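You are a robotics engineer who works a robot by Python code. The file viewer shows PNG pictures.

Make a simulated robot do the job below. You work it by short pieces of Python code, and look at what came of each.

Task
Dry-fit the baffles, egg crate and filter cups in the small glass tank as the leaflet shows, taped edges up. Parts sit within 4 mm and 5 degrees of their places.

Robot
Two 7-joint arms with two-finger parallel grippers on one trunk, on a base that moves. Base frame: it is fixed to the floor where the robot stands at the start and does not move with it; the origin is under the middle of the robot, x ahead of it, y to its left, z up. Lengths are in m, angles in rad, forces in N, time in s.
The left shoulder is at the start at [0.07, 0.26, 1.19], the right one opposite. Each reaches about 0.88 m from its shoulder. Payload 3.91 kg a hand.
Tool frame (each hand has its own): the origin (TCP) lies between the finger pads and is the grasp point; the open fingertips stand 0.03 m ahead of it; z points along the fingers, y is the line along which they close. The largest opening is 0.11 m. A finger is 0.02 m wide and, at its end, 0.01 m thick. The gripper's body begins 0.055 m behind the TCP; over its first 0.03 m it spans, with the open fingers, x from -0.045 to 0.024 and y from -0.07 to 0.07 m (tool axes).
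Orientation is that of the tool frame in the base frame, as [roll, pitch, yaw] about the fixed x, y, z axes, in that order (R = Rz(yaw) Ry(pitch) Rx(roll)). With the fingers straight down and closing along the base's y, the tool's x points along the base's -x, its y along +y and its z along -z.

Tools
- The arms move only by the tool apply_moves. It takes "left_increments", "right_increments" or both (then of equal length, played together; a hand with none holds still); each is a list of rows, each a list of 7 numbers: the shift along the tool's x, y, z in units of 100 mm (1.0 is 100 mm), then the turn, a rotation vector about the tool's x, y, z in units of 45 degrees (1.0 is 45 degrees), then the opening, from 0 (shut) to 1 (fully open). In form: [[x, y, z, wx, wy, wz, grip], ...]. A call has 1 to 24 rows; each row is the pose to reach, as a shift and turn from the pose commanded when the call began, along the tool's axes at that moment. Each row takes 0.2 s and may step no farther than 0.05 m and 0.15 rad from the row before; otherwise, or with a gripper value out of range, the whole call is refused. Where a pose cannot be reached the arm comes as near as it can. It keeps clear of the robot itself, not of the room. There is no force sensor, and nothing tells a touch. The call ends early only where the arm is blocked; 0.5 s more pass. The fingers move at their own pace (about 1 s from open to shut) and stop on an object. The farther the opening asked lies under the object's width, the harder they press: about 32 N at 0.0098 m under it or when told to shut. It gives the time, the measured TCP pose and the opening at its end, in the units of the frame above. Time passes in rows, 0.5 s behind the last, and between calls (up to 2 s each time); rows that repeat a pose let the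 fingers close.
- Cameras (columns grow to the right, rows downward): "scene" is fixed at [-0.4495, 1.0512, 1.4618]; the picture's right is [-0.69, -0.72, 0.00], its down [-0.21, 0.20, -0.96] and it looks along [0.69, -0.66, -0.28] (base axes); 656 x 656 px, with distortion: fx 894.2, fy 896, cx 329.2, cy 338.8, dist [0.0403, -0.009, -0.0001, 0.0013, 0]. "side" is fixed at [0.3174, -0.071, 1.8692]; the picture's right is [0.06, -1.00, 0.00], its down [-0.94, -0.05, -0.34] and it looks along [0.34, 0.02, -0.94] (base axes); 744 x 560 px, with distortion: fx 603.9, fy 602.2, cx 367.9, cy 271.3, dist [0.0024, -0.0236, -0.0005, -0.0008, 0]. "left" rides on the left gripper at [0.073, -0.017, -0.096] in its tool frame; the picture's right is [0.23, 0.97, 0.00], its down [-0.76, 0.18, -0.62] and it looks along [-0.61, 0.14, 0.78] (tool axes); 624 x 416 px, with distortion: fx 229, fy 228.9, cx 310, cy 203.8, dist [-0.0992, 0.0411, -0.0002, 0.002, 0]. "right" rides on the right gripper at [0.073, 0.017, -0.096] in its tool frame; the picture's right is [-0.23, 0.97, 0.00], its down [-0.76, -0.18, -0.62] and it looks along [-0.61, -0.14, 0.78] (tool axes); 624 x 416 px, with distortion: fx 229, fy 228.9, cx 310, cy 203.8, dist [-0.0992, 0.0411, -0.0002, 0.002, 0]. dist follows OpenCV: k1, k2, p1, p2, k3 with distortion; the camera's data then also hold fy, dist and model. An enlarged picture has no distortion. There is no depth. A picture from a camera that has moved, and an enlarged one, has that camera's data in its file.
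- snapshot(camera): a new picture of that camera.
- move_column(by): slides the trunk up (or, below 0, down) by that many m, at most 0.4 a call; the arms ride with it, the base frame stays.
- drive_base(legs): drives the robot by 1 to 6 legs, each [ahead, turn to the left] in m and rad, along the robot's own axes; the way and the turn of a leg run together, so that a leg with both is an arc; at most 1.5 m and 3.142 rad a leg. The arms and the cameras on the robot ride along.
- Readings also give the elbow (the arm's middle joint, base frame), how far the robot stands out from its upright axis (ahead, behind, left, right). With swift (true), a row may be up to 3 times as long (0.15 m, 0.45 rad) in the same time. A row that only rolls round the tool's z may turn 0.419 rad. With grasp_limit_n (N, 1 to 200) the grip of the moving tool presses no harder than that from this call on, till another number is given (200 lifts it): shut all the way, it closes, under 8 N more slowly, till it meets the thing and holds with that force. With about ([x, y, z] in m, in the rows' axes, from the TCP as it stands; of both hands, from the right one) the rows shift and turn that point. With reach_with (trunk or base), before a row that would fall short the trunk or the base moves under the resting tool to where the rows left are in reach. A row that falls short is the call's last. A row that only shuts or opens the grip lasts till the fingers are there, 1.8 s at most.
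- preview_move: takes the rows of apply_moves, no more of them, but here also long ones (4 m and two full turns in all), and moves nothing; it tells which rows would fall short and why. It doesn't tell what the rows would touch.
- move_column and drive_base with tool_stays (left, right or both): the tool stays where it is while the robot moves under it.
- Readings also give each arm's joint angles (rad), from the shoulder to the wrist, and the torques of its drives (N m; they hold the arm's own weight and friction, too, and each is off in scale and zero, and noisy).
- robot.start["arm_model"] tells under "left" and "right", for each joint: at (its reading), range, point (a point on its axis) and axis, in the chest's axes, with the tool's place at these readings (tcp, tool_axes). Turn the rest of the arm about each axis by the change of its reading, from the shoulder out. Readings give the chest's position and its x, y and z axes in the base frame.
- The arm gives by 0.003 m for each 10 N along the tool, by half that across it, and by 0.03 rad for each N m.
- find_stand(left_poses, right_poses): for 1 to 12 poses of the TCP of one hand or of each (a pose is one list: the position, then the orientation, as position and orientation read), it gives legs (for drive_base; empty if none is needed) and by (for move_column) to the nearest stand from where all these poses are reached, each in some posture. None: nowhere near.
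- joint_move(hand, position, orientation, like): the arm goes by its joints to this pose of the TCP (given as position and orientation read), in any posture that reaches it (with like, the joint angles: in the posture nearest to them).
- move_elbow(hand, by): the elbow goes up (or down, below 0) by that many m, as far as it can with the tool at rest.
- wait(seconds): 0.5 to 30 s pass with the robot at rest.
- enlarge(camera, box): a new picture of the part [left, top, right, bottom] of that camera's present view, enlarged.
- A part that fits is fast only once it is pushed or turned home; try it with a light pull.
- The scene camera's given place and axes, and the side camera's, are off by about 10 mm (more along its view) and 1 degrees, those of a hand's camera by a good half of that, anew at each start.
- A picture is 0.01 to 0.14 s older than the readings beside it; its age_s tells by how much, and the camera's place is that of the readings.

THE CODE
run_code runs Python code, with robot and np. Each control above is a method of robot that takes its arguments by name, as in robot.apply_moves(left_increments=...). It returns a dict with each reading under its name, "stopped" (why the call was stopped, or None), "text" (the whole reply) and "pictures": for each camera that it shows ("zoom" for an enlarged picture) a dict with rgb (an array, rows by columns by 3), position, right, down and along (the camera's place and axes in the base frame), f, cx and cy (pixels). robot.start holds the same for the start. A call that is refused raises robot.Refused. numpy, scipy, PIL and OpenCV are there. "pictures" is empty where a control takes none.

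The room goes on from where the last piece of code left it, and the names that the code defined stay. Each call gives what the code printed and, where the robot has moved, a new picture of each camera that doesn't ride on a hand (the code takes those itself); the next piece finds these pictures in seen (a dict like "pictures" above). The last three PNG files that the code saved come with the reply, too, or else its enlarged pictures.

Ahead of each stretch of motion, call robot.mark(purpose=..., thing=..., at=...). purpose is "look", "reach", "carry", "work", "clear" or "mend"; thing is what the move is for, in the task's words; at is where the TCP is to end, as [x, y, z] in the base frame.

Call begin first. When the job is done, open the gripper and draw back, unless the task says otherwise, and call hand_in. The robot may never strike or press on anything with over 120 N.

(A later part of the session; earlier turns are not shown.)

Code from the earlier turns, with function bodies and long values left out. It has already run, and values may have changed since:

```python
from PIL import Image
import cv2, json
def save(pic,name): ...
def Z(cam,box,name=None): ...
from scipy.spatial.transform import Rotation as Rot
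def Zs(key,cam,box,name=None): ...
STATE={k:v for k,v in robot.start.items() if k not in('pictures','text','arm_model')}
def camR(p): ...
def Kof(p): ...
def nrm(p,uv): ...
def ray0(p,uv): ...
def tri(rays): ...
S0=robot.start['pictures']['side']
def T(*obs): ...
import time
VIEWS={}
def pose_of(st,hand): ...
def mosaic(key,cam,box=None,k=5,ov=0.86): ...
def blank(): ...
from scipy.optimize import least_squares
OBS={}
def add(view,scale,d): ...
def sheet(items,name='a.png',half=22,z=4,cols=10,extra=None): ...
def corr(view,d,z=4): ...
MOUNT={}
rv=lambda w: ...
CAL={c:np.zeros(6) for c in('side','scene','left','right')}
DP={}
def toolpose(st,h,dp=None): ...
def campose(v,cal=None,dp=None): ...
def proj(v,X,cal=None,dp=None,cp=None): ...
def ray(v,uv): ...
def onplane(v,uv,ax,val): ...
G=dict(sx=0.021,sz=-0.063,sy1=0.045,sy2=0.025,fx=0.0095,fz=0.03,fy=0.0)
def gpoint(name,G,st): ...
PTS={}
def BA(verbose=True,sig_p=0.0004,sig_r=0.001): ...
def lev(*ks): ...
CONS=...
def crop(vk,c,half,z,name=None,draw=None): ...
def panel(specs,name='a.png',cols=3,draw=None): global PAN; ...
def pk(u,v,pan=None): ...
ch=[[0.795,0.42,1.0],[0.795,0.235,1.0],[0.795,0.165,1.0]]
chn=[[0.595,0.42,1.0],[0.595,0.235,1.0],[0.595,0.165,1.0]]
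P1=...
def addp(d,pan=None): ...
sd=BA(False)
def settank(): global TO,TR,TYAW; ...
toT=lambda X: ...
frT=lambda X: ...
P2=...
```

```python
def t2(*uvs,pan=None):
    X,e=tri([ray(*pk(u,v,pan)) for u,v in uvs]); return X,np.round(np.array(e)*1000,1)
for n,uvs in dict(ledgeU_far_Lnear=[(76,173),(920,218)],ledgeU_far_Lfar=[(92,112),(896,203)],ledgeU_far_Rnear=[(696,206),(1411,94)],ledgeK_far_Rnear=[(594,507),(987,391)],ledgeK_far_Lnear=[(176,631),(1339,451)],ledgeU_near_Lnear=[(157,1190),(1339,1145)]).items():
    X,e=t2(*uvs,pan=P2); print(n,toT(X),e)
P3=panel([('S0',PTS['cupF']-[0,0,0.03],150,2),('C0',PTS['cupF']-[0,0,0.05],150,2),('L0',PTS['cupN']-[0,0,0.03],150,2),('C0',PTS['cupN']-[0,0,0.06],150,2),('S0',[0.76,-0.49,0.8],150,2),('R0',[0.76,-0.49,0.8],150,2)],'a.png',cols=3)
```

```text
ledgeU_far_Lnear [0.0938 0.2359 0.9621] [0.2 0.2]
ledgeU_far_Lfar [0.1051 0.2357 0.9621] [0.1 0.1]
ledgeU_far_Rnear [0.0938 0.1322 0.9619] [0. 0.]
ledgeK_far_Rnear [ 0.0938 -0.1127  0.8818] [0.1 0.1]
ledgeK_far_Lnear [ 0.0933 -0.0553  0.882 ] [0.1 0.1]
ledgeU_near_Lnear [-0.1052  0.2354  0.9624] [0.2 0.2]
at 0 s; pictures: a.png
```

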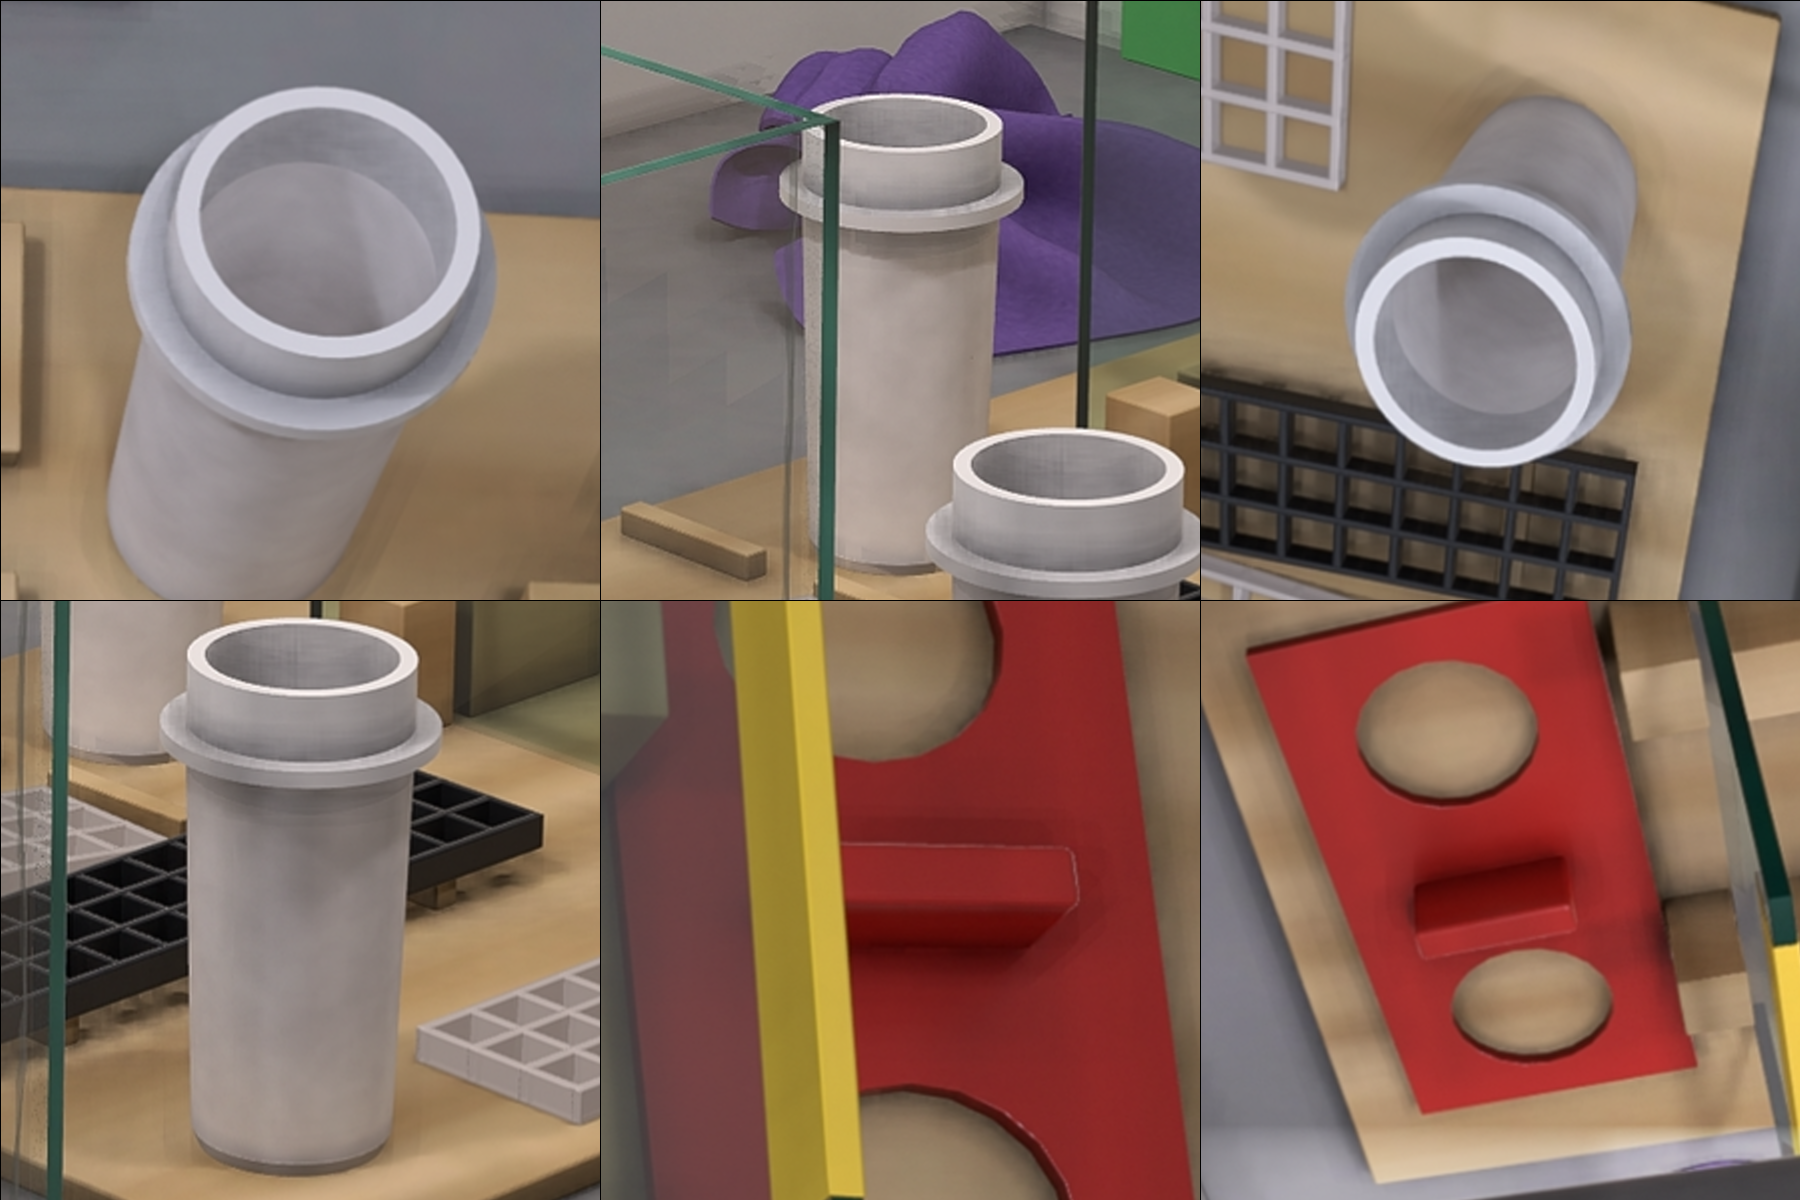

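```python
def onp(u,v,ax,val,pan=None):
    vk,uv=pk(u,v,pan); return onplane(vk,uv,ax,val)
def circ(P):
    P=np.array(P); A=np.c_[2*P[:,:2],np.ones(len(P))]; s=np.linalg.lstsq(A,(P[:,:2]**2).sum(1),rcond=None)[0]
    r=np.sqrt(s[2]+s[0]**2+s[1]**2); return s[:2],r,np.abs(np.linalg.norm(P[:,:2]-s[:2],axis=1)-r).max()
print('cupF top',circ([onp(u,v,2,0.907,P3) for u,v in[(176,222),(320,87),(481,222),(333,357)]]))
print('cupN top',circ([onp(u,v,2,0.907,P3) for u,v in[(1355,340),(1463,237),(1596,366),(1486,467)]]))
# silhouettes in scene view: distance of the ray from cup axis and height
def sil(u,v,c,pan):
    o,d=ray(*pk(u,v,pan)); t=((c[:2]-o[:2])@d[:2])/(d[:2]@d[:2]); X=o+t*d; return np.linalg.norm(X[:2]-c[:2]).round(4),X[2].round(4)
for n,uv in dict(topL=(187,657),topR=(419,657),flL=(160,718),flR=(442,718),flLb=(161,733),flRb=(442,733),bodyL=(187,775),bodyR=(413,780),botL=(191,1135),botR=(393,1135)).items(): print(n,sil(*uv,PTS['cupN'],P3))
zr=np.mean([PTS[k][2] for k in('rFL','rFR','rNL','rNR')]); print('red top',zr,[PTS[k] for k in('rFL','rFR','rNL','rNR')])
print('hole near',circ([onp(u,v,2,zr,P3) for u,v in[(1356,735),(1447,660),(1538,727),(1449,806)]]))
print('hole far',circ([onp(u,v,2,zr,P3) for u,v in[(1452,1008),(1532,949),(1613,1000),(1535,1061)]]))
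print('handle top NR',t2((1077,906),(1418,932),pan=P3),'top FR',t2((1073,848),(1423,960),pan=P3),'foot NR',onp(1030,948,2,zr,P3),onp(1413,886,2,zr,P3),'foot NL',onp(1564,856,2,zr,P3))
for k in('w1FL','w1FR','w1NL','w1NR','w2NL','kFL','kFR','kNL','kNR','gTF','gTN','uTF','uTN','yTF','yTN','cupN','cupF'): print(k,PTS[k])
P4=panel([('C0',(1560,230),(260,260),1.5),('C0',(2360,230),(260,260),1.5)],'a.png')
Zs('c_arm','scene',[330,0,560,260],'b.png')
```

```text
cupF top (array([ 0.8342, -0.2184]), np.float64(0.026573088062686722), np.float64(0.0001364253177498359))
cupN top (array([ 0.6161, -0.0576]), np.float64(0.026634984875596738), np.float64(1.757835697664689e-05))
topL (np.float64(0.0271), np.float64(0.9065))
topR (np.float64(0.0262), np.float64(0.9079))
flL (np.float64(0.0331), np.float64(0.8914))
flR (np.float64(0.0319), np.float64(0.8933))
flLb (np.float64(0.0328), np.float64(0.8878))
flRb (np.float64(0.032), np.float64(0.8896))
bodyL (np.float64(0.0266), np.float64(0.8775))
bodyR (np.float64(0.0256), np.float64(0.8777))
botL (np.float64(0.0241), np.float64(0.7872))
botR (np.float64(0.0233), np.float64(0.7887))
red top 0.789892608215943 [array([ 0.861 , -0.4382,  0.79  ]), array([ 0.8652, -0.5378,  0.7899]), array([ 0.6539, -0.4455,  0.7898]), array([ 0.6583, -0.5461,  0.7899])]
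hole near (array([ 0.6999, -0.4944]), np.float64(0.02761184934019144), np.float64(5.563928912637878e-05))
hole far (array([ 0.8201, -0.4892]), np.float64(0.02731929144878153), np.float64(0.00017247626488415754))
handle top NR (array([ 0.7537, -0.5154,  0.8163]), array([0.4, 0.4])) top FR (array([ 0.7655, -0.516 ,  0.8163]), array([0., 0.])) foot NR [ 0.7559 -0.5178  0.7899] [ 0.7574 -0.5174  0.7899] foot NL [ 0.7552 -0.4677  0.7899]
w1FL [ 0.6283 -0.1131  0.7951]
w1FR [ 0.6289 -0.2497  0.7951]
w1NL [ 0.5761 -0.1137  0.7951]
w1NR [ 0.5772 -0.2501  0.7951]
w2NL [ 0.7633 -0.0205  0.8086]
kFL [ 0.7417 -0.0223  0.8036]
kFR [ 0.7427 -0.2255  0.8036]
kNL [ 0.6894 -0.023   0.8036]
kNR [ 0.691  -0.2256  0.8036]
gTF [ 0.8374 -0.2939  0.937 ]
gTN [ 0.6293 -0.2947  0.9376]
uTF [ 0.838  -0.354   0.9916]
uTN [ 0.6297 -0.355   0.9925]
yTF [ 0.8386 -0.4144  0.9561]
yTN [ 0.63   -0.4148  0.9575]
cupN [ 0.6146 -0.0571  0.907 ]
cupF [ 0.834  -0.2181  0.9071]
at 0 s; pictures: a.png, b.png
```

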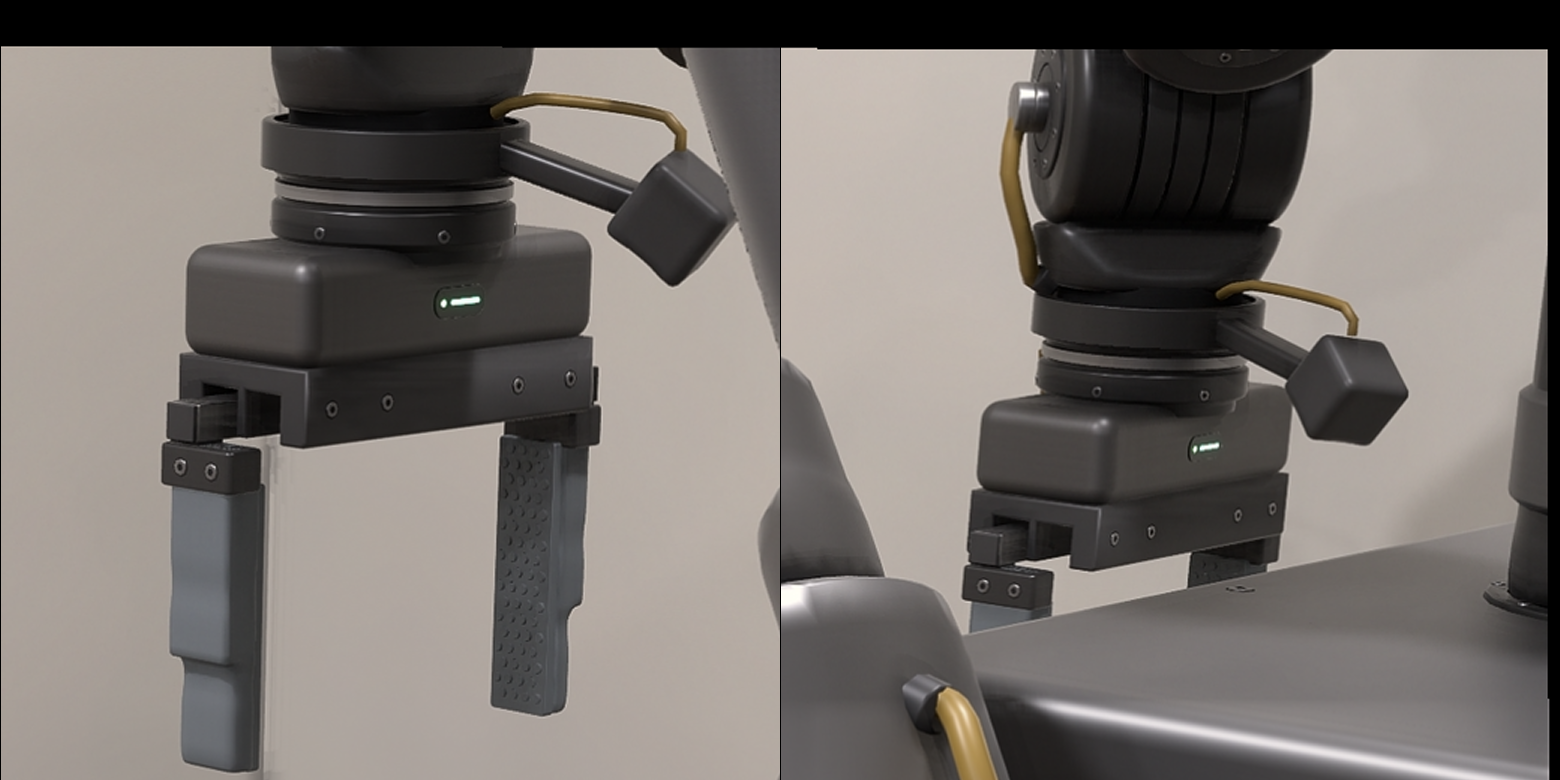

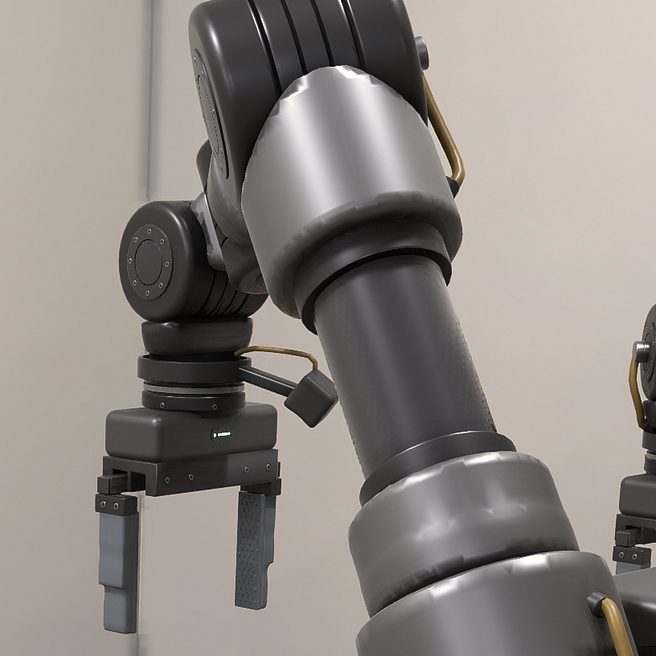

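```python
SC={'S0':3612/2576,'L0':2624/2445,'R0':1,'C0':2614/2212}
def td(**kw):
    X,e=tri([ray(v,np.array(uv)*SC[v]) for v,uv in kw.items()]); return X,np.round(np.array(e)*1000,1)
print('table NL',td(S0=(5,861),L0=(2138,490),C0=(232,1594)))
print('table NR',onplane('R0',(657,408),2,0.778))
print('tray NR',td(L0=(934,168),R0=(1228,168),S0=(1592,985),C0=(1488,1578)))
print('tray NL',td(L0=(1223,240),R0=(1575,86),S0=(1201,962)))
print('shelf1 NR',td(L0=(548,14),R0=(845,213),C0=(1832,1440)))
print('shelf0 NR',td(L0=(710,20),R0=(869,150)))
print('wall/floor',onplane('R0',(760,5),2,0.08),onplane('R0',(815,180),2,0.08))
print('leaflet top',onplane('C0',np.array((888,417))*SC['C0'],1,-0.2))
print('cabinet knob',onplane('L0',np.array((1920,735))*SC['L0'],2,0),onplane('L0',np.array((2090,555))*SC['L0'],2,0))
S0v=dict(S0); S0v['cam']='side'; 
for z in(0.2,0.3,0.4): print('base front',z,[onplane(S0v,uv,2,z) for uv in[(333,497),(233,558),(428,556)]])
# camera cube of left hand
p,R=toolpose(STATE,'left')
# kinematics
AM=robot.start['arm_model']
def fk(h,q,full=False):
    m=AM[h]; Rr=np.eye(3); t=np.zeros(3); fr=[]
    for i in range(7):
        a=np.array(m['axis'][i]); a=a/np.linalg.norm(a); c=np.array(m['point'][i]); Ri=rv(a*(q[i]-m['at'][i]))
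        t=Rr@(c-Ri@c)+t; Rr=Rr@Ri; fr.append((Rr,t))
    P=Rr@np.array(m['tcp'])+t; Rt=Rr@np.array(m['tool_axes']).T
    if full: return P,Rt,[R_@np.array(m['point'][i])+t_ for i,(R_,t_) in enumerate(fr)],[R_@np.array(m['axis'][i]) for i,(R_,t_) in enumerate(fr)]
    return P,Rt
for h in('left','right'):
    P,Rt,pts,axs=fk(h,np.zeros(7),True); print(h,P); print(np.c_[pts,axs])
r=robot.preview_move(right_increments=[[-1,1,1,0,0,0,1]]); print(r['text'])
```

```text
table NL (array([0.5245, 0.6058, 0.7757]), array([0.6, 0.8, 1. ]))
table NR [ 0.5291 -0.6327  0.778 ]
tray NR (array([ 0.5809, -0.2491,  0.3755]), array([1.7, 3. , 2.3, 1.3]))
tray NL (array([0.5803, 0.0202, 0.3768]), array([0.4, 1.1, 1.5]))
shelf1 NR (array([ 0.5444, -0.5759,  0.3583]), array([1.7, 1.3, 0.7]))
shelf0 NR (array([ 0.5446, -0.577 ,  0.0653]), array([0.9, 0.9]))
wall/floor [ 0.3884 -0.6483  0.08  ] [ 0.557  -0.6435  0.08  ]
leaflet top [ 1.1018 -0.2     1.0432]
cabinet knob [1.1601 1.5384 0.    ] [0.7656 1.5348 0.    ]
base front 0.2 [array([0.2806, 0.0122, 0.2   ]), array([0.123 , 0.2483, 0.2   ]), array([ 0.1571, -0.2349,  0.2   ])]
base front 0.3 [array([0.2831, 0.0074, 0.3   ]), array([0.1351, 0.2292, 0.3   ]), array([ 0.1671, -0.2248,  0.3   ])]
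base front 0.4 [array([0.2857, 0.0026, 0.4   ]), array([0.1472, 0.2101, 0.4   ]), array([ 0.1772, -0.2146,  0.4   ])]
left [ 0.07    0.2603 -0.878 ]
[[ 0.0698  0.188   0.      0.     -1.      0.0002]
 [ 0.0698  0.2604 -0.      1.     -0.      0.0001]
 [ 0.0698  0.2604 -0.1136 -0.0001  0.0001  1.    ]
 [ 0.1008  0.2603 -0.3784 -0.     -1.      0.0002]
 [ 0.0699  0.2603 -0.6105  1.     -0.0001  0.0001]
 [ 0.0698  0.2603 -0.688  -0.0001 -1.      0.0002]
 [ 0.0699  0.2603 -0.743  -0.0002  0.0002  1.    ]]
right [ 0.0699 -0.2603 -0.878 ]
[[ 0.0698 -0.1875  0.0001 -0.     -1.      0.0002]
 [ 0.0698 -0.2599  0.0001 -1.      0.     -0.0001]
 [ 0.0698 -0.2599 -0.1135  0.0001 -0.0002 -1.0001]
 [ 0.1009 -0.2601 -0.3783 -0.0001 -1.      0.0002]
 [ 0.0699 -0.2601 -0.6105 -1.      0.     -0.0001]
 [ 0.0699 -0.2601 -0.688   0.     -1.      0.0003]
 [ 0.0699 -0.2602 -0.743   0.0001 -0.0003 -1.    ]]
every row is in reach
at 0 s; pictures: scene, side
```

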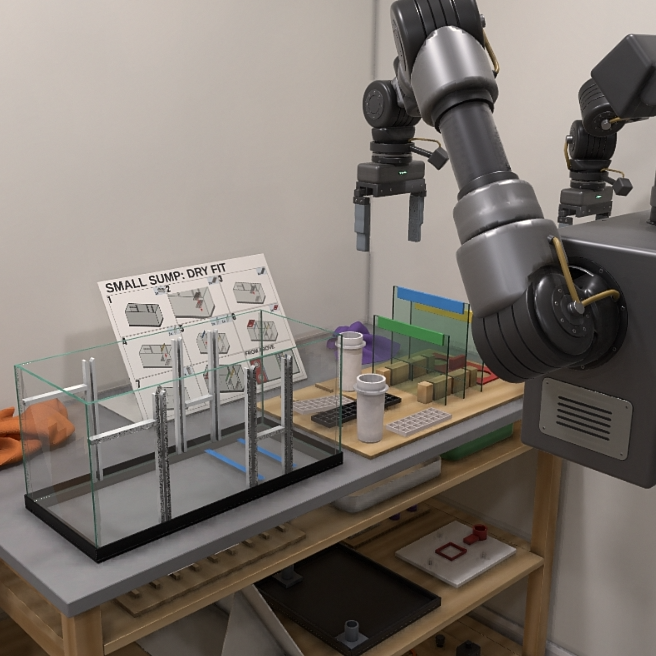

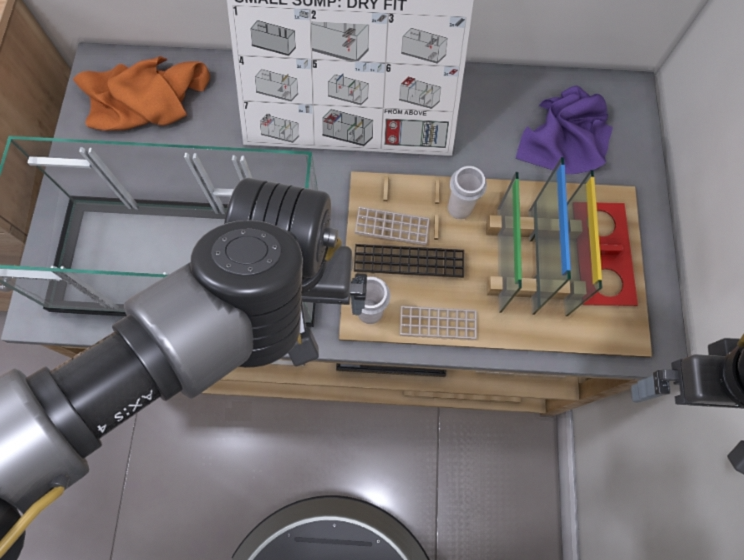

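```python
ZERO={}
for h,s in(('left',1),('right',-1)):
    P,Rt,pts,axs=fk(h,np.zeros(7),True); ZERO[h]=(np.array(pts),np.array([a/np.linalg.norm(a) for a in axs]),P,Rt)
RNG=np.array(AM['right']['range'])
def rod(a,t):
    K=np.array([[0,-a[2],a[1]],[a[2],0,-a[0]],[-a[1],a[0],0]]); return np.eye(3)+np.sin(t)*K+(1-np.cos(t))*K@K
def FK(h,q):
    pts,axs,P0,R0_=ZERO[h]; Rr=np.eye(3); t=np.zeros(3); p=[];a=[];fr=[]
    for i in range(7):
        p.append(Rr@pts[i]+t); a.append(Rr@axs[i])
        Ri=rod(axs[i],q[i]); t=Rr@(pts[i]-Ri@pts[i])+t; Rr=Rr@Ri; fr.append((Rr,t))
    return Rr@P0+t,Rr@R0_,np.array(p),np.array(a),fr
def logR(R):
    w=np.array([R[2,1]-R[1,2],R[0,2]-R[2,0],R[1,0]-R[0,1]])/2; s=np.linalg.norm(w); c=(np.trace(R)-1)/2
    if s<1e-9: return w if c>0 else Rot.from_matrix(R).as_rotvec()
    return w/s*np.arctan2(s,c)
def IK(h,P,R,q,iters=60,null=None):
    q=np.array(q,float)
    for it in range(iters):
        p,r,pp,aa,_=FK(h,q); e=np.r_[P-p,0.3*logR(R@r.T)]
        J=np.r_[np.cross(aa,p-pp).T,0.3*aa.T]
        Jp=J.T@np.linalg.inv(J@J.T+1e-5*np.eye(6)); dq=Jp@e
        if null is not None and it<iters-8: dq+=(np.eye(7)-Jp@J)@null(q)
        elif np.linalg.norm(e)<1e-5: break
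        m=np.abs(dq).max(); dq*=min(1,0.4/max(m,1e-9)); q=np.clip(q+dq,RNG[:,0],RNG[:,1])
    p,r=FK(h,q)[:2]
    return q,np.linalg.norm(np.r_[P-p,0.3*logR(R@r.T)])
def Rdown(az):
    x=np.array([np.cos(az),np.sin(az),0]); z=np.array([0,0,-1.]); return np.c_[x,np.cross(z,x),z]
def margin(q): return np.minimum(q-RNG[:,0],RNG[:,1]-q)
def awaylim(q):
    lo=q-RNG[:,0]+0.03; hi=RNG[:,1]-q+0.03; g=0.02*(1/lo**2-1/hi**2); return np.clip(g,-0.15,0.15)
d=np.radians
KEY=[('w1',(0.603,-0.166,0.8175),-90),('w1up',(0.603,-0.166,1.07),-60),('wup',(0.68,0.165,1.07),0),('w',(0.68,0.165,0.82),0),('w2',(0.785,-0.076,0.826),-94),('k',(0.716,-0.108,0.82),-90),('kp',(0.68,0.203,0.91),0),
('y',(0.734,-0.415,0.957),0),('yup',(0.734,-0.3,1.2),0),('mid',(0.72,-0.03,1.24),0),('ypu',(0.696,0.165,1.21),0),('uup',(0.695,0.41,1.245),0),('u',(0.695,0.41,0.995),0),('g',(0.733,-0.294,0.94),0),('gp',(0.696,0.241,0.945),0),
('r',(0.76,-0.492,0.823),-90),('rup',(0.695,0.471,1.07),-90),('rp',(0.695,0.471,0.999),-90),('cF',(0.834,-0.218,0.925),0),('cFup',(0.755,0.471,1.13),0),('cFp',(0.755,0.471,1.0),0),('cN',(0.615,-0.057,0.925),0),('cNup',(0.63,-0.02,1.17),0),('cNp',(0.635,0.471,1.0),0)]
def study(bx,by,th,cz,pr=True):
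    Rb=rv([0,0,th]); c=np.array([bx,by,cz]); out=[]
    for n,P,az in KEY:
        best=None
        for q0 in([1.5,0.8,-1.3,1.5,0.8,0.5,0],[2.2,0.5,-2,1.5,0.3,0.8,0],[0.8,1.1,-1.0,1.5,1,0,0]):
          for sg in(1,-1):
            qq=np.array(q0)*[1,1,sg,1,-sg,1,1]
            q,e=IK('right',Rb.T@(np.array(P)-c),Rb.T@Rdown(d(az)),qq,50,awaylim)
            sc=margin(q).min()-100*e-(1 if q[1]>1.57 else 0)
            if best is None or sc>best[0]: best=(sc,q,e)
        el=Rb@FK('right',best[1])[2][3]+c
        out.append(best[0])
        if pr: print(f'{n:5s}',np.round(best[1],2),'m %.2f'%best[0],'elbow',np.round(el,2))
    return np.array(out)
t=time.time(); study(0.2,0.17,0.5,1.19); print(time.time()-t)
```

```text
w1    [ 1.73  0.52  2.24  2.4   0.91 -0.42  0.92] m 0.12 elbow [ 0.76 -0.06  1.22]
w1up  [2.39 0.09 1.5  2.51 0.83 0.39 0.27] m -2.88 elbow [0.64 0.04 1.47]
wup   [ 2.34  0.58 -2.12  2.25 -1.11  0.44  0.52] m 0.27 elbow [ 0.69 -0.07  1.41]
w     [ 1.64  0.56 -2.12  2.1  -1.09 -0.2   0.4 ] m 0.38 elbow [ 0.77 -0.02  1.2 ]
w2    [ 1.72  0.07  2.17  1.92  0.95 -0.05  1.78] m 0.40 elbow [0.74 0.11 1.23]
k     [ 1.71  0.15  2.18  2.14  0.96 -0.2   1.46] m 0.37 elbow [0.75 0.08 1.22]
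kp    [ 1.89  0.47 -2.12  2.14 -1.08  0.03  0.53] m 0.37 elbow [0.75 0.01 1.29]
y     [ 2.31  0.83  1.75  1.55  0.81  0.49 -0.46] m 0.66 elbow [ 0.68 -0.2   1.34]
yup   [ 2.61  0.31  1.52  1.71  0.99  0.9  -0.26] m 0.36 elbow [ 0.61 -0.07  1.49]
mid   [ 2.67 -0.28  1.87  2.03  1.05  0.95  0.23] m 0.12 elbow [0.5  0.13 1.52]
ypu   [ 2.58  0.54 -2.06  1.97 -1.34  0.8   0.24] m 0.13 elbow [ 0.64 -0.08  1.47]
uup   [ 2.52 -0.2  -2.42  1.17 -0.94  1.24  0.29] m 0.14 elbow [0.54 0.17 1.48]
u     [ 2.01 -0.03 -2.11  1.46 -1.07  0.5   0.43] m 0.37 elbow [0.67 0.18 1.34]
g     [ 2.17  0.57  1.88  1.91  0.8   0.27 -0.44] m 0.60 elbow [ 0.72 -0.1   1.35]
gp    [ 1.97  0.39 -2.11  2.03 -1.07  0.17  0.5 ] m 0.39 elbow [0.74 0.03 1.32]
r     [1.89 1.22 2.26 0.97 0.71 0.59 1.22] m 0.30 elbow [ 0.66 -0.29  1.21]
rup   [ 2.13 -0.24 -2.21  1.12 -1.08  0.81  1.89] m 0.16 elbow [0.61 0.23 1.37]
rp    [ 1.98 -0.22 -2.17  1.15 -1.09  0.64  1.9 ] m 0.18 elbow [0.63 0.23 1.32]
cF    [ 2.01  0.42  2.04  1.69  0.87  0.33 -0.06] m 0.52 elbow [ 0.74 -0.03  1.32]
cFup  [ 2.2  -0.33 -2.57  0.88 -0.81  1.2   0.31] m -1.23 elbow [0.58 0.24 1.38]
cFp   [ 1.95 -0.27 -2.36  0.9  -1.04  0.82  0.17] m 0.13 elbow [0.63 0.25 1.3 ]
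cN    [ 2.08  0.08  2.17  2.51  0.81 -0.24 -0.41] m -7.63 elbow [0.71 0.09 1.36]
cNup  [ 2.9   1.04 -2.13  2.5  -1.47  0.87  0.23] m -1.32 elbow [ 0.59 -0.27  1.4 ]
cNp   [ 2.03 -0.22 -2.1   1.35 -1.04  0.57  0.54] m 0.18 elbow [0.62 0.23 1.34]
5.55363917350769
at 0 s; pictures: none, as the robot has not moved
```

```python
# analytic-ish sweep: wrist point W and tool frame given; sweep J7 to get all postures
def solve_all(h,P,R,n=72):
    pts,axs,P0,R0_=ZERO[h]; S=pts[1]; out=[]
    W=P-0.19*R[:,2]
    a=np.hypot(0.3783,0.031); b=np.hypot(0.2322,0.031); L5=0.0775
    Rw=R@R0_.T   # = R1..R7
    for q7 in np.linspace(-3.0,3.0,n):
        R6=Rw@rod(axs[6],-q7); ax6=R6@axs[5]; zt=R6@np.array([0,0,-1.]); xt=np.cross(zt,ax6)
        # link 5 direction u(q6); condition: J5 axis lies in the plane of shoulder, elbow, J5 point and is normal to the forearm
        q6s=np.linspace(-2.0,2.0,81)
        def f(q6):
            R5=R6@rod(axs[5],-q6); P5=W-L5*(R5@np.array([0,0,-1.])); a5=R5@axs[4]; D=P5-S; dd=np.linalg.norm(D)
            c=(dd*dd-a*a-b*b)/(2*a*b)
            if abs(c)>1: return None
            q4=np.arccos(c)+np.arctan2(0.031,0.3783)+np.arctan2(0.031,0.2322)
            R4l=rod(axs[3],q4); Dl=(pts[3]-S)+R4l@(pts[4]-pts[3])
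            return D@a5-Dl@(R4l@axs[4]),q4,R5,D,Dl,R4l
        prev=None
        for q6 in q6s:
            v=f(q6)
            if v is not None and prev is not None and v[0]*prev[1][0]<0:
                q6r=prev[0]+(q6-prev[0])*prev[1][0]/(prev[1][0]-v[0]); w=f(q6r)
                if w is not None:
                    _,q4,R5,D,Dl,R4l=w; a5=R5@axs[4]; al=R4l@axs[4]
                    def fr(u,v_): 
                        e1=u/np.linalg.norm(u); e2=v_-e1*(e1@v_); e2/=np.linalg.norm(e2); return np.c_[e1,e2,np.cross(e1,e2)]
                    R3=fr(a5,D)@fr(al,Dl).T
                    q5=logR((R3@R4l).T@R5)@axs[4]
                    u=R3@np.array([0,0,-1.]); s=1 if h=='left' else -1
                    q2=np.arcsin(np.clip(s*u[1],-1,1)); q1=np.arctan2(u[0],-u[2])
                    for Q1,Q2 in((q1,q2),(q1-np.pi,np.pi-q2),(q1+np.pi,np.pi-q2)):
                        q3=logR((rod(axs[0],Q1)@rod(axs[1],Q2)).T@R3)@axs[2]
                        q=np.array([Q1,Q2,q3,q4,q5,q6r,q7])
                        if margin(q).min()>0: out.append(q)
            prev=None if v is None else (q6,v)
    return np.array(out).reshape(-1,7)
def tochest(P,R,bx,by,th,cz):
    Rb=rv([0,0,th]); return Rb.T@(np.array(P)-[bx,by,cz]),Rb.T@R
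t=time.time()
Q=solve_all('right',*tochest((0.734,-0.415,0.957),Rdown(0),0.2,0.17,0.5,1.19),n=40); print(time.time()-t)
print(np.round(Q,2)); print(FK('right',Q[0])[0],tochest((0.734,-0.415,0.957),Rdown(0),0.2,0.17,0.5,1.19)[0])
```

```text
0.7097125053405762
[[ 0.87  1.91 -1.15  1.44 -1.35  0.25 -1.46]
 [ 0.43  2.01 -1.07  1.52 -0.99  0.43 -1.31]
 [ 0.14  2.1  -1.08  1.57 -0.65  0.52 -1.15]
 [-0.09  2.17 -1.13  1.6  -0.33  0.57 -1.  ]
 [ 2.84  0.91  1.95  1.61 -0.01  0.59 -0.85]
 [-0.3   2.23 -1.19  1.61 -0.01  0.59 -0.85]
 [ 2.64  0.87  1.88  1.6   0.31  0.58 -0.69]
 [-0.5   2.27 -1.27  1.6   0.31  0.58 -0.69]
 [ 2.43  0.84  1.8   1.57  0.64  0.53 -0.54]
 [-0.72  2.3  -1.35  1.57  0.64  0.53 -0.54]
 [ 2.19  0.82  1.7   1.52  0.97  0.43 -0.38]
 [-0.95  2.32 -1.44  1.52  0.97  0.43 -0.38]
 [ 1.91  0.82  1.59  1.45  1.33  0.26 -0.23]]
[ 0.1883 -0.7695 -0.2331] [ 0.1882 -0.7694 -0.233 ]
at 0 s; pictures: none, as the robot has not moved
```

```python
def bestq(P,R,stand,h='right',q0=None):
    Pc,Rc=tochest(P,R,*stand)
    az=np.arctan2(Pc[1]+(0.26 if h=='right' else -0.26),Pc[0]-0.07)*(1 if h=='right' else -1)
    if q0 is None: q0=[2.1,np.clip(0.5-0.9*az,-0.3,1.25),-2.1,1.5,-1.0,0.5,0]
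    q,e=IK(h,Pc,Rc,q0,40,awaylim)
    return q,margin(q).min()-30*e-(1 if q[1]>1.45 or q[2]>0 else 0)
KEY2=[k for k in KEY if k[0] in('w1','y','yup','ypu','uup','r','rup','cFup','cN','cNp','mid')]
t=time.time()
print([k[0] for k in KEY2])
for sy in(-0.04,0.0,0.04):
  for th in(0.15,0.3,0.45):
    off=rv([0,0,th])@[0.07,-0.26,0]; bx=0.21; by=sy-off[1]
    ms=[]
    for n,P,az in KEY2:
        ms.append([bestq(P,Rdown(d(az)),(bx,by,th,cz))[1] for cz in(1.15,1.27,1.39)])
    ms=np.array(ms); print('S',np.round(bx+off[0],3),sy,'th',th,np.round(ms.max(1),2),ms.argmax(1))
print(time.time()-t)
```

```text
['w1', 'y', 'yup', 'mid', 'ypu', 'uup', 'r', 'rup', 'cFup', 'cN', 'cNp']
S 0.318 -0.04 th 0.15 [ 0.67  0.44 -0.46  0.21  0.42 -0.41  0.09 -3.74 -3.92  0.41 -2.98] [2 2 2 2 2 2 0 0 0 2 0]
S 0.354 -0.04 th 0.3 [ 0.72  0.49 -5.07  0.08  0.4   0.13  0.48 -1.4  -2.07  0.36 -0.82] [2 2 2 2 2 2 1 1 1 2 0]
S 0.386 -0.04 th 0.45 [ 0.64 -0.31 -0.69 -0.08  0.35  0.27  0.71  0.08  0.02  0.27  0.08] [2 2 2 2 1 2 1 1 2 2 0]
S 0.318 0.0 th 0.15 [ 0.72  0.47 -0.63  0.12  0.41  0.1  -1.62 -1.62 -2.37  0.42 -0.88] [2 2 2 2 2 2 1 1 0 2 0]
S 0.354 0.0 th 0.3 [ 0.76  0.5  -6.2  -0.02  0.36  0.25  0.09  0.07  0.01  0.37  0.08] [2 2 2 2 2 2 1 1 2 2 0]
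S 0.386 0.0 th 0.45 [ 0.69 -0.28 -0.56 -0.23  0.29  0.39  0.49  0.22  0.19  0.29  0.2 ] [2 2 2 1 1 2 1 1 2 2 0]
S 0.318 0.04 th 0.15 [ 0.76  0.28 -0.75  0.04  0.38  0.22 -2.29  0.04 -0.61  0.44  0.06] [2 2 2 2 2 2 1 1 2 2 0]
S 0.354 0.04 th 0.3 [ 0.82  0.54 -6.71 -0.16  0.3   0.36 -0.79  0.19  0.16  0.4   0.19] [2 2 2 1 2 2 0 1 2 2 0]
S 0.386 0.04 th 0.45 [ 0.75 -0.25 -0.55 -1.24  0.19  0.42  0.12  0.34  0.33  0.32  0.31] [2 2 2 2 1 2 0 1 2 2 0]
8.658653497695923
at 0 s; pictures: none, as the robot has not moved
```

```python
def rodv(a,t):
    K=np.array([[0,-a[2],a[1]],[a[2],0,-a[0]],[-a[1],a[0],0]]); return np.eye(3)+np.sin(t)[:,None,None]*K+(1-np.cos(t))[:,None,None]*(K@K)
def sample(N,lo,hi,zdir=np.array([0,0,-1.]),seed=0):
    rg=np.random.default_rng(seed); pts,axs,P0,R0_=ZERO['right']
    q=rg.uniform(lo,hi,(N,4)); R3=rodv(axs[0],q[:,0])@rodv(axs[1],q[:,1])@rodv(axs[2],q[:,2]); R4=R3@rodv(axs[3],q[:,3])
    E=R3@(pts[3]-pts[1]); P5=E+R4@(pts[4]-pts[3]); zl=np.einsum('nji,j->ni',R4,zdir)
    q6=np.arcsin(np.clip(zl[:,0],-1,1)); q5=np.arctan2(-zl[:,1],-zl[:,2])
    R5=R4@rodv(axs[4],q5); W=P5+R5@(pts[5]-pts[4]); Pt=W+0.19*zdir
    Q=np.c_[q,q5,q6]; m=np.minimum(Q-RNG[:6,0],RNG[:6,1]-Q).min(1)
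    ok=(m>0)&(E[:,2]>P5[:,2]-0.05)
    return Q[ok],Pt[ok],m[ok]
fams={'A J3<0':([0.5,-0.4,-2.566,0.35],[2.967,1.45,0,2.513]),'A J3>0':([0.5,-0.4,0,0.35],[2.967,1.45,2.566,2.513]),'B':([-1.152,1.7,-2.566,0.35],[1.2,2.566,2.566,2.513])}
SM={}
for f,(lo,hi) in fams.items():
    parts=[sample(500000,lo,hi,seed=s) for s in range(6)]
    SM[f]=[np.concatenate([p[i] for p in parts]) for i in range(3)]
q=SM['A J3<0'][0][0]; print(FK('right',np.r_[q,0])[0]-ZERO['right'][0][1],SM['A J3<0'][1][0])
zs=[-0.55,-0.45,-0.35,-0.25,-0.18,-0.08]
out=np.zeros((3*300,len(zs)*300,3),np.uint8)
for i,f in enumerate(SM):
    Q,Pt,m=SM[f]
    for j,z in enumerate(zs):
        s=np.abs(Pt[:,2]-z)<0.012; g=np.zeros((75,75))
        iu=np.clip(((0.75-Pt[s,1])/0.02).astype(int),0,74); iv=np.clip(((0.8-Pt[s,0])/0.02).astype(int),0,74)
        np.maximum.at(g,(iv,iu),m[s])
        im=np.zeros((75,75,3),np.uint8); im[g>0]=(160,40,40); im[g>0.1]=(220,160,40); im[g>0.2]=(60,180,60); im[g>0.35]=(120,220,255)
        im=cv2.resize(im,(300,300),interpolation=cv2.INTER_NEAREST)
        for r_ in(0.3,0.5,0.6): cv2.circle(im,(150,160),int(r_*200),(255,255,255),1)
        for a in(-1.5,-1,-0.5,0,0.5,1): cv2.line(im,(150,160),(int(150-145*np.sin(a)),int(160-145*np.cos(a))),(128,128,128),1)
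        cv2.putText(im,f+' z %.2f'%z,(5,290),0,0.5,(255,255,255),1); out[i*300:i*300+300,j*300:j*300+300]=im
Image.fromarray(out).save('a.png')
```

```text
[ 0.4005 -0.2886 -0.5294] [ 0.4003 -0.2885 -0.5294]
at 0 s; pictures: a.png
```

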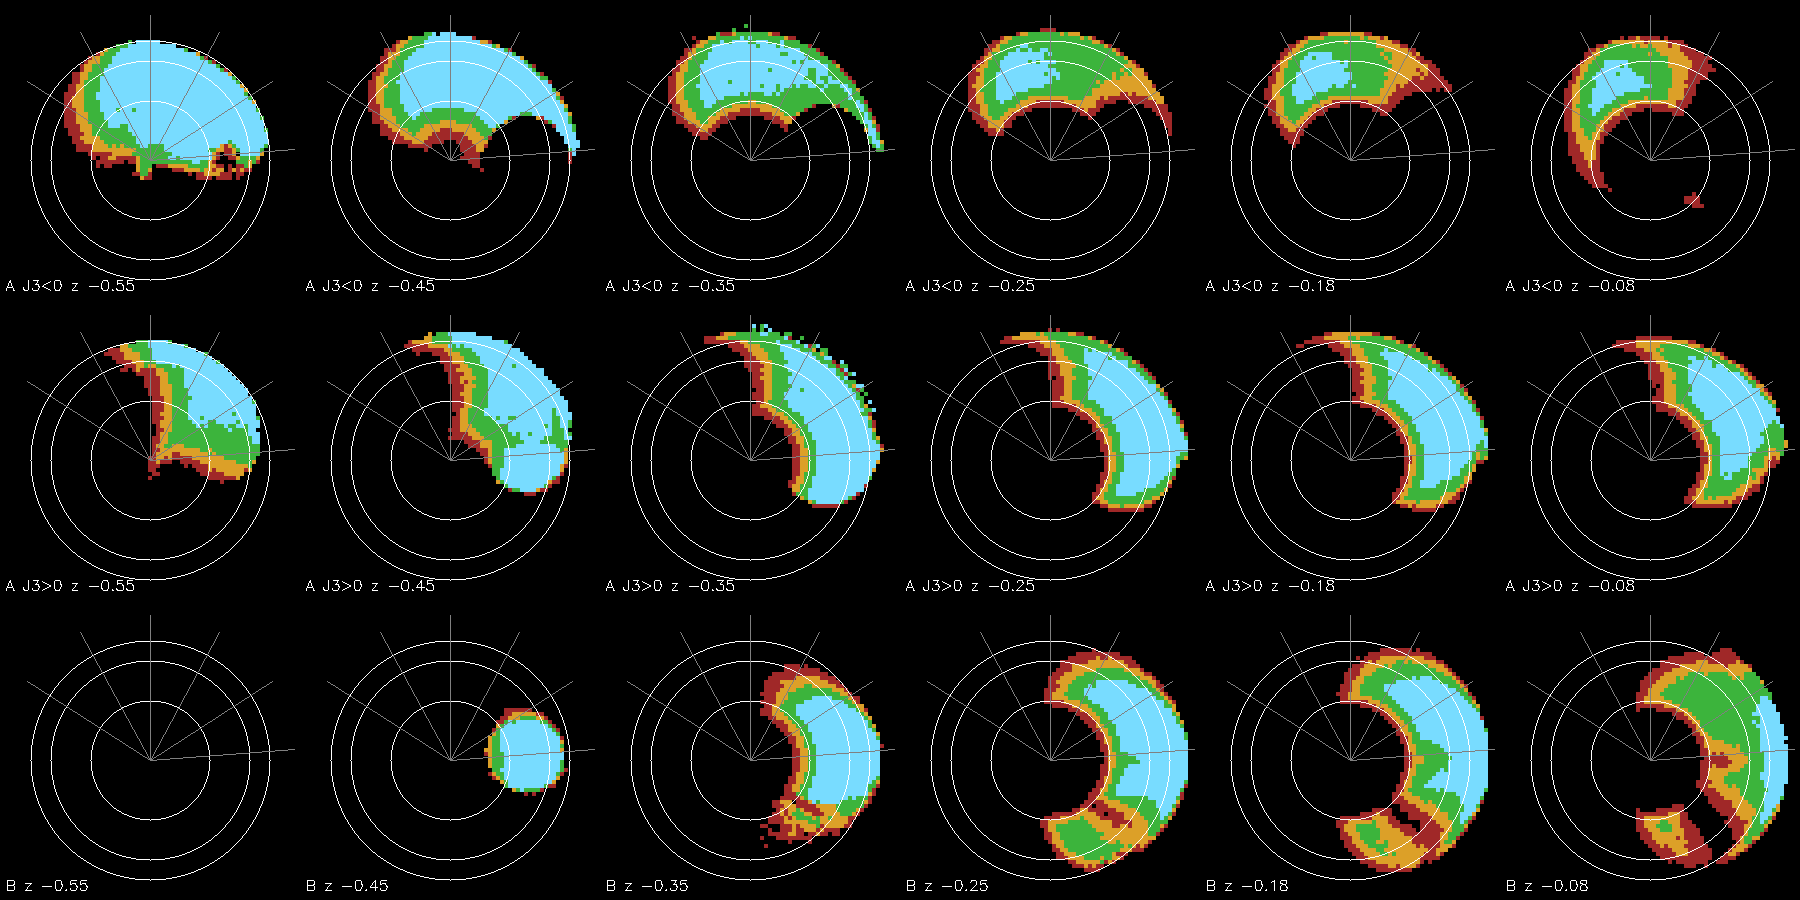

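```python
def simpath(wps,stand,q=None,step=0.04,h='right'):
    worst=(9,None,None); out=[]
    for (P0,a0),(P1,a1) in zip(wps[:-1],wps[1:]):
        P0=np.array(P0);P1=np.array(P1); n=max(1,int(np.linalg.norm(P1-P0)/step))
        for i in range(0 if q is None else 1,n+1):
            P=P0+(P1-P0)*i/n; R=Rdown(d(a0+(a1-a0)*i/n)); Pc,Rc=tochest(P,R,*stand)
            if q is None: q,m=bestq(P,R,stand)
            q,e=IK(h,Pc,Rc,q,14,lambda q:0.5*awaylim(q)); mm=margin(q); m=mm.min()-30*e
            out.append(q)
            if m<worst[0]: worst=(round(m,2),np.round(P,2).tolist(),int(mm.argmin())+1)
    return worst,q,np.array(out)
A={'w':[((0.603,-0.166,0.95),-90),((0.603,-0.166,0.818),-90),((0.61,-0.166,0.96),-90),((0.68,-0.06,1.07),-45),((0.68,0.165,1.07),0),((0.68,0.165,0.82),0),((0.68,0.165,1.07),0),((0.75,-0.05,1.07),-70),((0.785,-0.076,0.95),-94),((0.785,-0.076,0.826),-94),((0.76,-0.06,1.07),-70),((0.68,0.203,1.07),0),((0.68,0.203,0.91),0)],
'y':[((0.68,0.203,1.07),0),((0.734,-0.415,1.06),0),((0.734,-0.415,0.957),0),((0.734,-0.415,1.19),0),((0.73,-0.1,1.21),0),((0.696,0.165,1.21),0),((0.696,0.165,0.978),0),((0.696,0.165,1.07),0),((0.733,-0.294,1.06),0),((0.733,-0.294,0.947),0),((0.733,-0.294,1.1),0),((0.73,-0.1,1.2),0),((0.696,0.241,1.2),0),((0.696,0.241,0.95),0),((0.696,0.241,1.07),0),((0.734,-0.355,1.06),0),((0.734,-0.355,0.99),0),((0.734,-0.355,1.13),0),((0.74,-0.15,1.24),0)]}
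B={'u':[((0.76,0.1,1.24),0),((0.695,0.41,1.24),0),((0.695,0.41,0.995),0),((0.695,0.41,1.07),0)],
'r':[((0.695,0.41,1.07),0),((0.79,0,1.07),-45),((0.8,-0.25,0.98),-70),((0.77,-0.46,0.9),-90),((0.76,-0.492,0.823),-90),((0.765,-0.48,0.87),-90),((0.8,-0.32,0.96),-90),((0.79,-0.05,1.07),-90),((0.695,0.471,1.07),-90),((0.695,0.471,1.0),-90)],
'c':[((0.695,0.471,1.07),-90),((0.78,0,1.07),-45),((0.834,-0.218,1.0),-20),((0.834,-0.218,0.925),-20),((0.83,-0.2,1.03),-20),((0.8,-0.02,1.17),-10),((0.755,0.471,1.17),0),((0.755,0.471,1.0),0),((0.755,0.471,1.07),0),((0.67,0.03,1.07),0),((0.615,-0.057,1.0),0),((0.615,-0.057,0.925),0),((0.63,-0.057,1.0),0),((0.72,-0.02,1.17),0),((0.635,0.471,1.17),0),((0.635,0.471,1.0),0)]}
t=time.time()
for by in(0.17,0.22):
  for cz in(1.36,1.42):
    for th in(-0.03,0.08): print('A',by,cz,th,[(k,simpath(w,(0.215,by,th,cz))[0]) for k,w in A.items()])
    for th in(0.42,0.55): print('B',by,cz,th,[(k,simpath(w,(0.215,by,th,cz))[0]) for k,w in B.items()])
print(time.time()-t)
```

```text
A 0.17 1.36 -0.03 [('w', (np.float64(0.19), [0.68, 0.2, 0.91], 2)), ('y', (np.float64(-0.11), [0.73, -0.42, 1.19], 5))]
A 0.17 1.36 0.08 [('w', (np.float64(0.25), [0.64, -0.11, 1.02], 5)), ('y', (np.float64(-0.34), [0.73, -0.42, 1.19], 5))]
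B 0.17 1.36 0.42 [('u', (np.float64(0.23), [0.7, 0.41, 1.0], 2)), ('r', (np.float64(-0.03), [0.79, -0.09, 1.05], 5)), ('c', (np.float64(-1.01), [0.76, 0.47, 1.0], 2))]
B 0.17 1.36 0.55 [('u', (np.float64(0.09), [0.76, 0.1, 1.24], 5)), ('r', (np.float64(-0.9), [0.79, -0.05, 1.07], 5)), ('c', (np.float64(-1.53), [0.81, -0.09, 1.11], 5))]
A 0.17 1.42 -0.03 [('w', (np.float64(0.17), [0.68, 0.2, 0.91], 2)), ('y', (np.float64(0.04), [0.73, -0.37, 1.19], 5))]
A 0.17 1.42 0.08 [('w', (np.float64(0.29), [0.66, -0.09, 1.04], 5)), ('y', (np.float64(-0.18), [0.73, -0.42, 1.19], 5))]
B 0.17 1.42 0.42 [('u', (np.float64(0.2), [0.7, 0.41, 1.0], 2)), ('r', (np.float64(-0.88), [0.76, -0.49, 0.82], 4)), ('c', (np.float64(-2.17), [0.76, 0.47, 1.0], 2))]
B 0.17 1.42 0.55 [('u', (np.float64(0.15), [0.76, 0.1, 1.24], 5)), ('r', (np.float64(-0.65), [0.76, -0.49, 0.82], 4)), ('c', (np.float64(-0.53), [0.81, -0.06, 1.14], 5))]
A 0.22 1.36 -0.03 [('w', (np.float64(0.27), [0.64, -0.11, 1.02], 5)), ('y', (np.float64(-0.19), [0.73, -0.42, 1.19], 5))]
A 0.22 1.36 0.08 [('w', (np.float64(0.18), [0.66, -0.09, 1.04], 5)), ('y', (np.float64(-0.43), [0.73, -0.42, 1.19], 5))]
B 0.22 1.36 0.42 [('u', (np.float64(0.13), [0.76, 0.1, 1.24], 5)), ('r', (np.float64(-1.19), [0.76, -0.49, 0.82], 4)), ('c', (np.float64(-0.41), [0.7, -0.03, 1.13], 5))]
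B 0.22 1.36 0.55 [('u', (np.float64(-0.02), [0.76, 0.1, 1.24], 5)), ('r', (np.float64(-35.23), [0.77, -0.44, 0.89], 2)), ('c', (np.float64(-3.5), [0.72, -0.02, 1.17], 5))]
A 0.22 1.42 -0.03 [('w', (np.float64(0.31), [0.64, -0.11, 1.02], 5)), ('y', (np.float64(0.02), [0.73, -0.32, 1.2], 5))]
A 0.22 1.42 0.08 [('w', (np.float64(0.24), [0.68, -0.06, 1.07], 5)), ('y', (np.float64(-0.17), [0.73, -0.42, 1.19], 5))]
B 0.22 1.42 0.42 [('u', (np.float64(0.19), [0.76, 0.1, 1.24], 5)), ('r', (np.float64(-41.84), [0.8, -0.24, 0.99], 1)), ('c', (np.float64(-0.23), [0.72, -0.02, 1.17], 5))]
B 0.22 1.42 0.55 [('u', (np.float64(0.04), [0.76, 0.1, 1.24], 5)), ('r', (np.float64(-43.5), [0.8, -0.32, 0.96], 2)), ('c', (np.float64(-1.92), [0.72, -0.02, 1.17], 5))]
20.008244514465332
at 0 s; pictures: none, as the robot has not moved
```

```python
from scipy import ndimage
VOX={}
for f,(lo,hi) in fams.items():
    g=np.zeros((80,80,60),np.float32)
    for s in range(24):
        Q,Pt,m=sample(500000,lo,hi,seed=100+s)
        I=np.round((Pt-[-0.8,-0.8,-0.8])/0.02).astype(int); ok=(I>=0).all(1)&(I<[80,80,60]).all(1)
        np.maximum.at(g,tuple(I[ok].T),m[ok])
    VOX[f]=ndimage.gaussian_filter(g,0.6)
def dens(wps,step=0.03):
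    out=[]
    for (a,_),(b,_) in zip(wps[:-1],wps[1:]):
        a=np.array(a);b=np.array(b); n=max(1,int(np.linalg.norm(b-a)/step)); out+=[a+(b-a)*i/n for i in range(n+1)]
    return np.array(out)
def score(f,X,st):
    bx,by,th,cz=st; Rb=rv([0,0,th]); Xc=(X-[bx,by,cz])@Rb-ZERO['right'][0][1]
    return ndimage.map_coordinates(VOX[f],((Xc+0.8)/0.02).T,order=1,mode='constant').min()
W_=dens(A['w']); Y_=dens(A['y']); U_=dens([((0.74,-0.15,1.24),0)]+B['u']); C_=dens(B['c'])
Rp=dens([((0.76,-0.2,1.05),0),((0.76,-0.492,0.92),0),((0.76,-0.492,0.823),0)]); Rq=dens([((0.76,0.1,1.07),0),((0.695,0.471,1.07),0),((0.695,0.471,1.0),0)]); U2=dens(B['u'])
def search(f,groups,same=False):
    best=[]
    for th in np.arange(-0.2,1.9,0.1):
        off=rv([0,0,th])@[0.07,-0.26,0]
        for sx in np.arange(0.22,0.46,0.02):
            if sx-off[0]>0.22: continue
            for sy in np.arange(-0.25,0.3,0.03):
                M=np.array([[score(f,X,(sx-off[0],sy-off[1],th,cz)) for cz in CZ] for X in groups])
                if same: s=M.min(0).max(); cz=CZ[M.min(0).argmax()]
                else: s=M.max(1).min(); cz=CZ[M.argmax(1)]
                best.append((s,th,sx,sy,cz))
    best.sort(key=lambda b:-b[0]); return [(round(float(b[0]),2),round(float(b[1]),1),round(float(b[2]),2),round(float(b[3]),2),np.round(b[4],2).tolist()) for b in best[:3]]
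CZ=np.array([1.05,1.12,1.19,1.27,1.35,1.42])
t=time.time()
for f in VOX:
    print(f)
    print(' W,Y,U,Rp',search(f,[W_,Y_,U_,Rp]))
    print(' W,Y,Rp',search(f,[W_,Y_,Rp]))
    print(' U2,Rq,C',search(f,[U2,Rq,C_]))
    print(' U2,Rp,Rq,C',search(f,[U2,Rp,Rq,C_]))
print(time.time()-t)
```

```text
A J3<0
 W,Y,U,Rp [(0.06, 0.2, 0.32, -0.04, [1.42, 1.42, 1.35, 1.27]), (0.05, 0.3, 0.3, -0.04, [1.42, 1.42, 1.42, 1.27]), (0.04, 0.4, 0.26, -0.07, [1.42, 1.42, 1.42, 1.27])]
 W,Y,Rp [(0.18, 0.1, 0.28, -0.1, [1.35, 1.42, 1.27]), (0.16, 0.2, 0.26, -0.13, [1.35, 1.42, 1.27]), (0.16, 0.1, 0.3, -0.1, [1.35, 1.42, 1.27])]
 U2,Rq,C [(0.23, 0.2, 0.32, 0.11, [1.42, 1.35, 1.42]), (0.21, 0.2, 0.34, 0.11, [1.42, 1.35, 1.42]), (0.21, 0.3, 0.32, 0.08, [1.42, 1.35, 1.42])]
 U2,Rp,Rq,C [(0.04, 0.4, 0.32, -0.01, [1.42, 1.27, 1.27, 1.42]), (0.04, 0.4, 0.36, -0.01, [1.42, 1.35, 1.27, 1.35]), (0.03, 0.3, 0.36, 0.02, [1.42, 1.27, 1.27, 1.35])]
A J3>0
 W,Y,U,Rp [(0.2, 0.9, 0.32, -0.07, [1.42, 1.27, 1.42, 1.19]), (0.19, 1.1, 0.36, -0.1, [1.42, 1.42, 1.42, 1.19]), (0.19, 1.0, 0.34, -0.1, [1.42, 1.35, 1.42, 1.19])]
 W,Y,Rp [(0.33, 1.0, 0.26, -0.13, [1.27, 1.35, 1.19]), (0.33, 1.1, 0.26, -0.16, [1.27, 1.42, 1.19]), (0.33, 1.1, 0.28, -0.19, [1.35, 1.42, 1.19])]
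 U2,Rq,C [(0.27, 1.2, 0.3, 0.08, [1.35, 1.42, 1.27]), (0.26, 1.3, 0.32, 0.02, [1.42, 1.42, 1.35]), (0.26, 1.1, 0.3, 0.11, [1.42, 1.42, 1.27])]
 U2,Rp,Rq,C [(0.05, 1.1, 0.42, -0.07, [1.42, 1.12, 1.42, 1.42]), (0.05, 1.1, 0.4, -0.07, [1.42, 1.12, 1.42, 1.42]), (0.05, 1.0, 0.38, -0.07, [1.35, 1.19, 1.42, 1.42])]
B
 W,Y,U,Rp [(0.07, 1.3, 0.34, 0.02, [1.19, 1.27, 1.27, 1.05]), (0.07, 1.5, 0.28, -0.04, [1.19, 1.27, 1.27, 1.05]), (0.07, 1.2, 0.36, 0.05, [1.19, 1.27, 1.27, 1.05])]
 W,Y,Rp [(0.18, 1.5, 0.24, -0.1, [1.19, 1.27, 1.05]), (0.18, 1.1, 0.28, -0.01, [1.12, 1.27, 1.05]), (0.17, 1.2, 0.26, -0.04, [1.12, 1.27, 1.05])]
 U2,Rq,C [(0.17, 1.0, 0.34, 0.2, [1.27, 1.19, 1.27]), (0.17, 1.2, 0.32, 0.14, [1.27, 1.19, 1.27]), (0.17, 1.1, 0.34, 0.17, [1.27, 1.19, 1.27])]
 U2,Rp,Rq,C [(0.04, 1.4, 0.36, 0.02, [1.27, 1.05, 1.19, 1.27]), (0.04, 1.4, 0.34, 0.02, [1.27, 1.05, 1.19, 1.27]), (0.04, 1.3, 0.36, 0.05, [1.27, 1.05, 1.19, 1.27])]
87.87701368331909
at 0 s; pictures: none, as the robot has not moved
```

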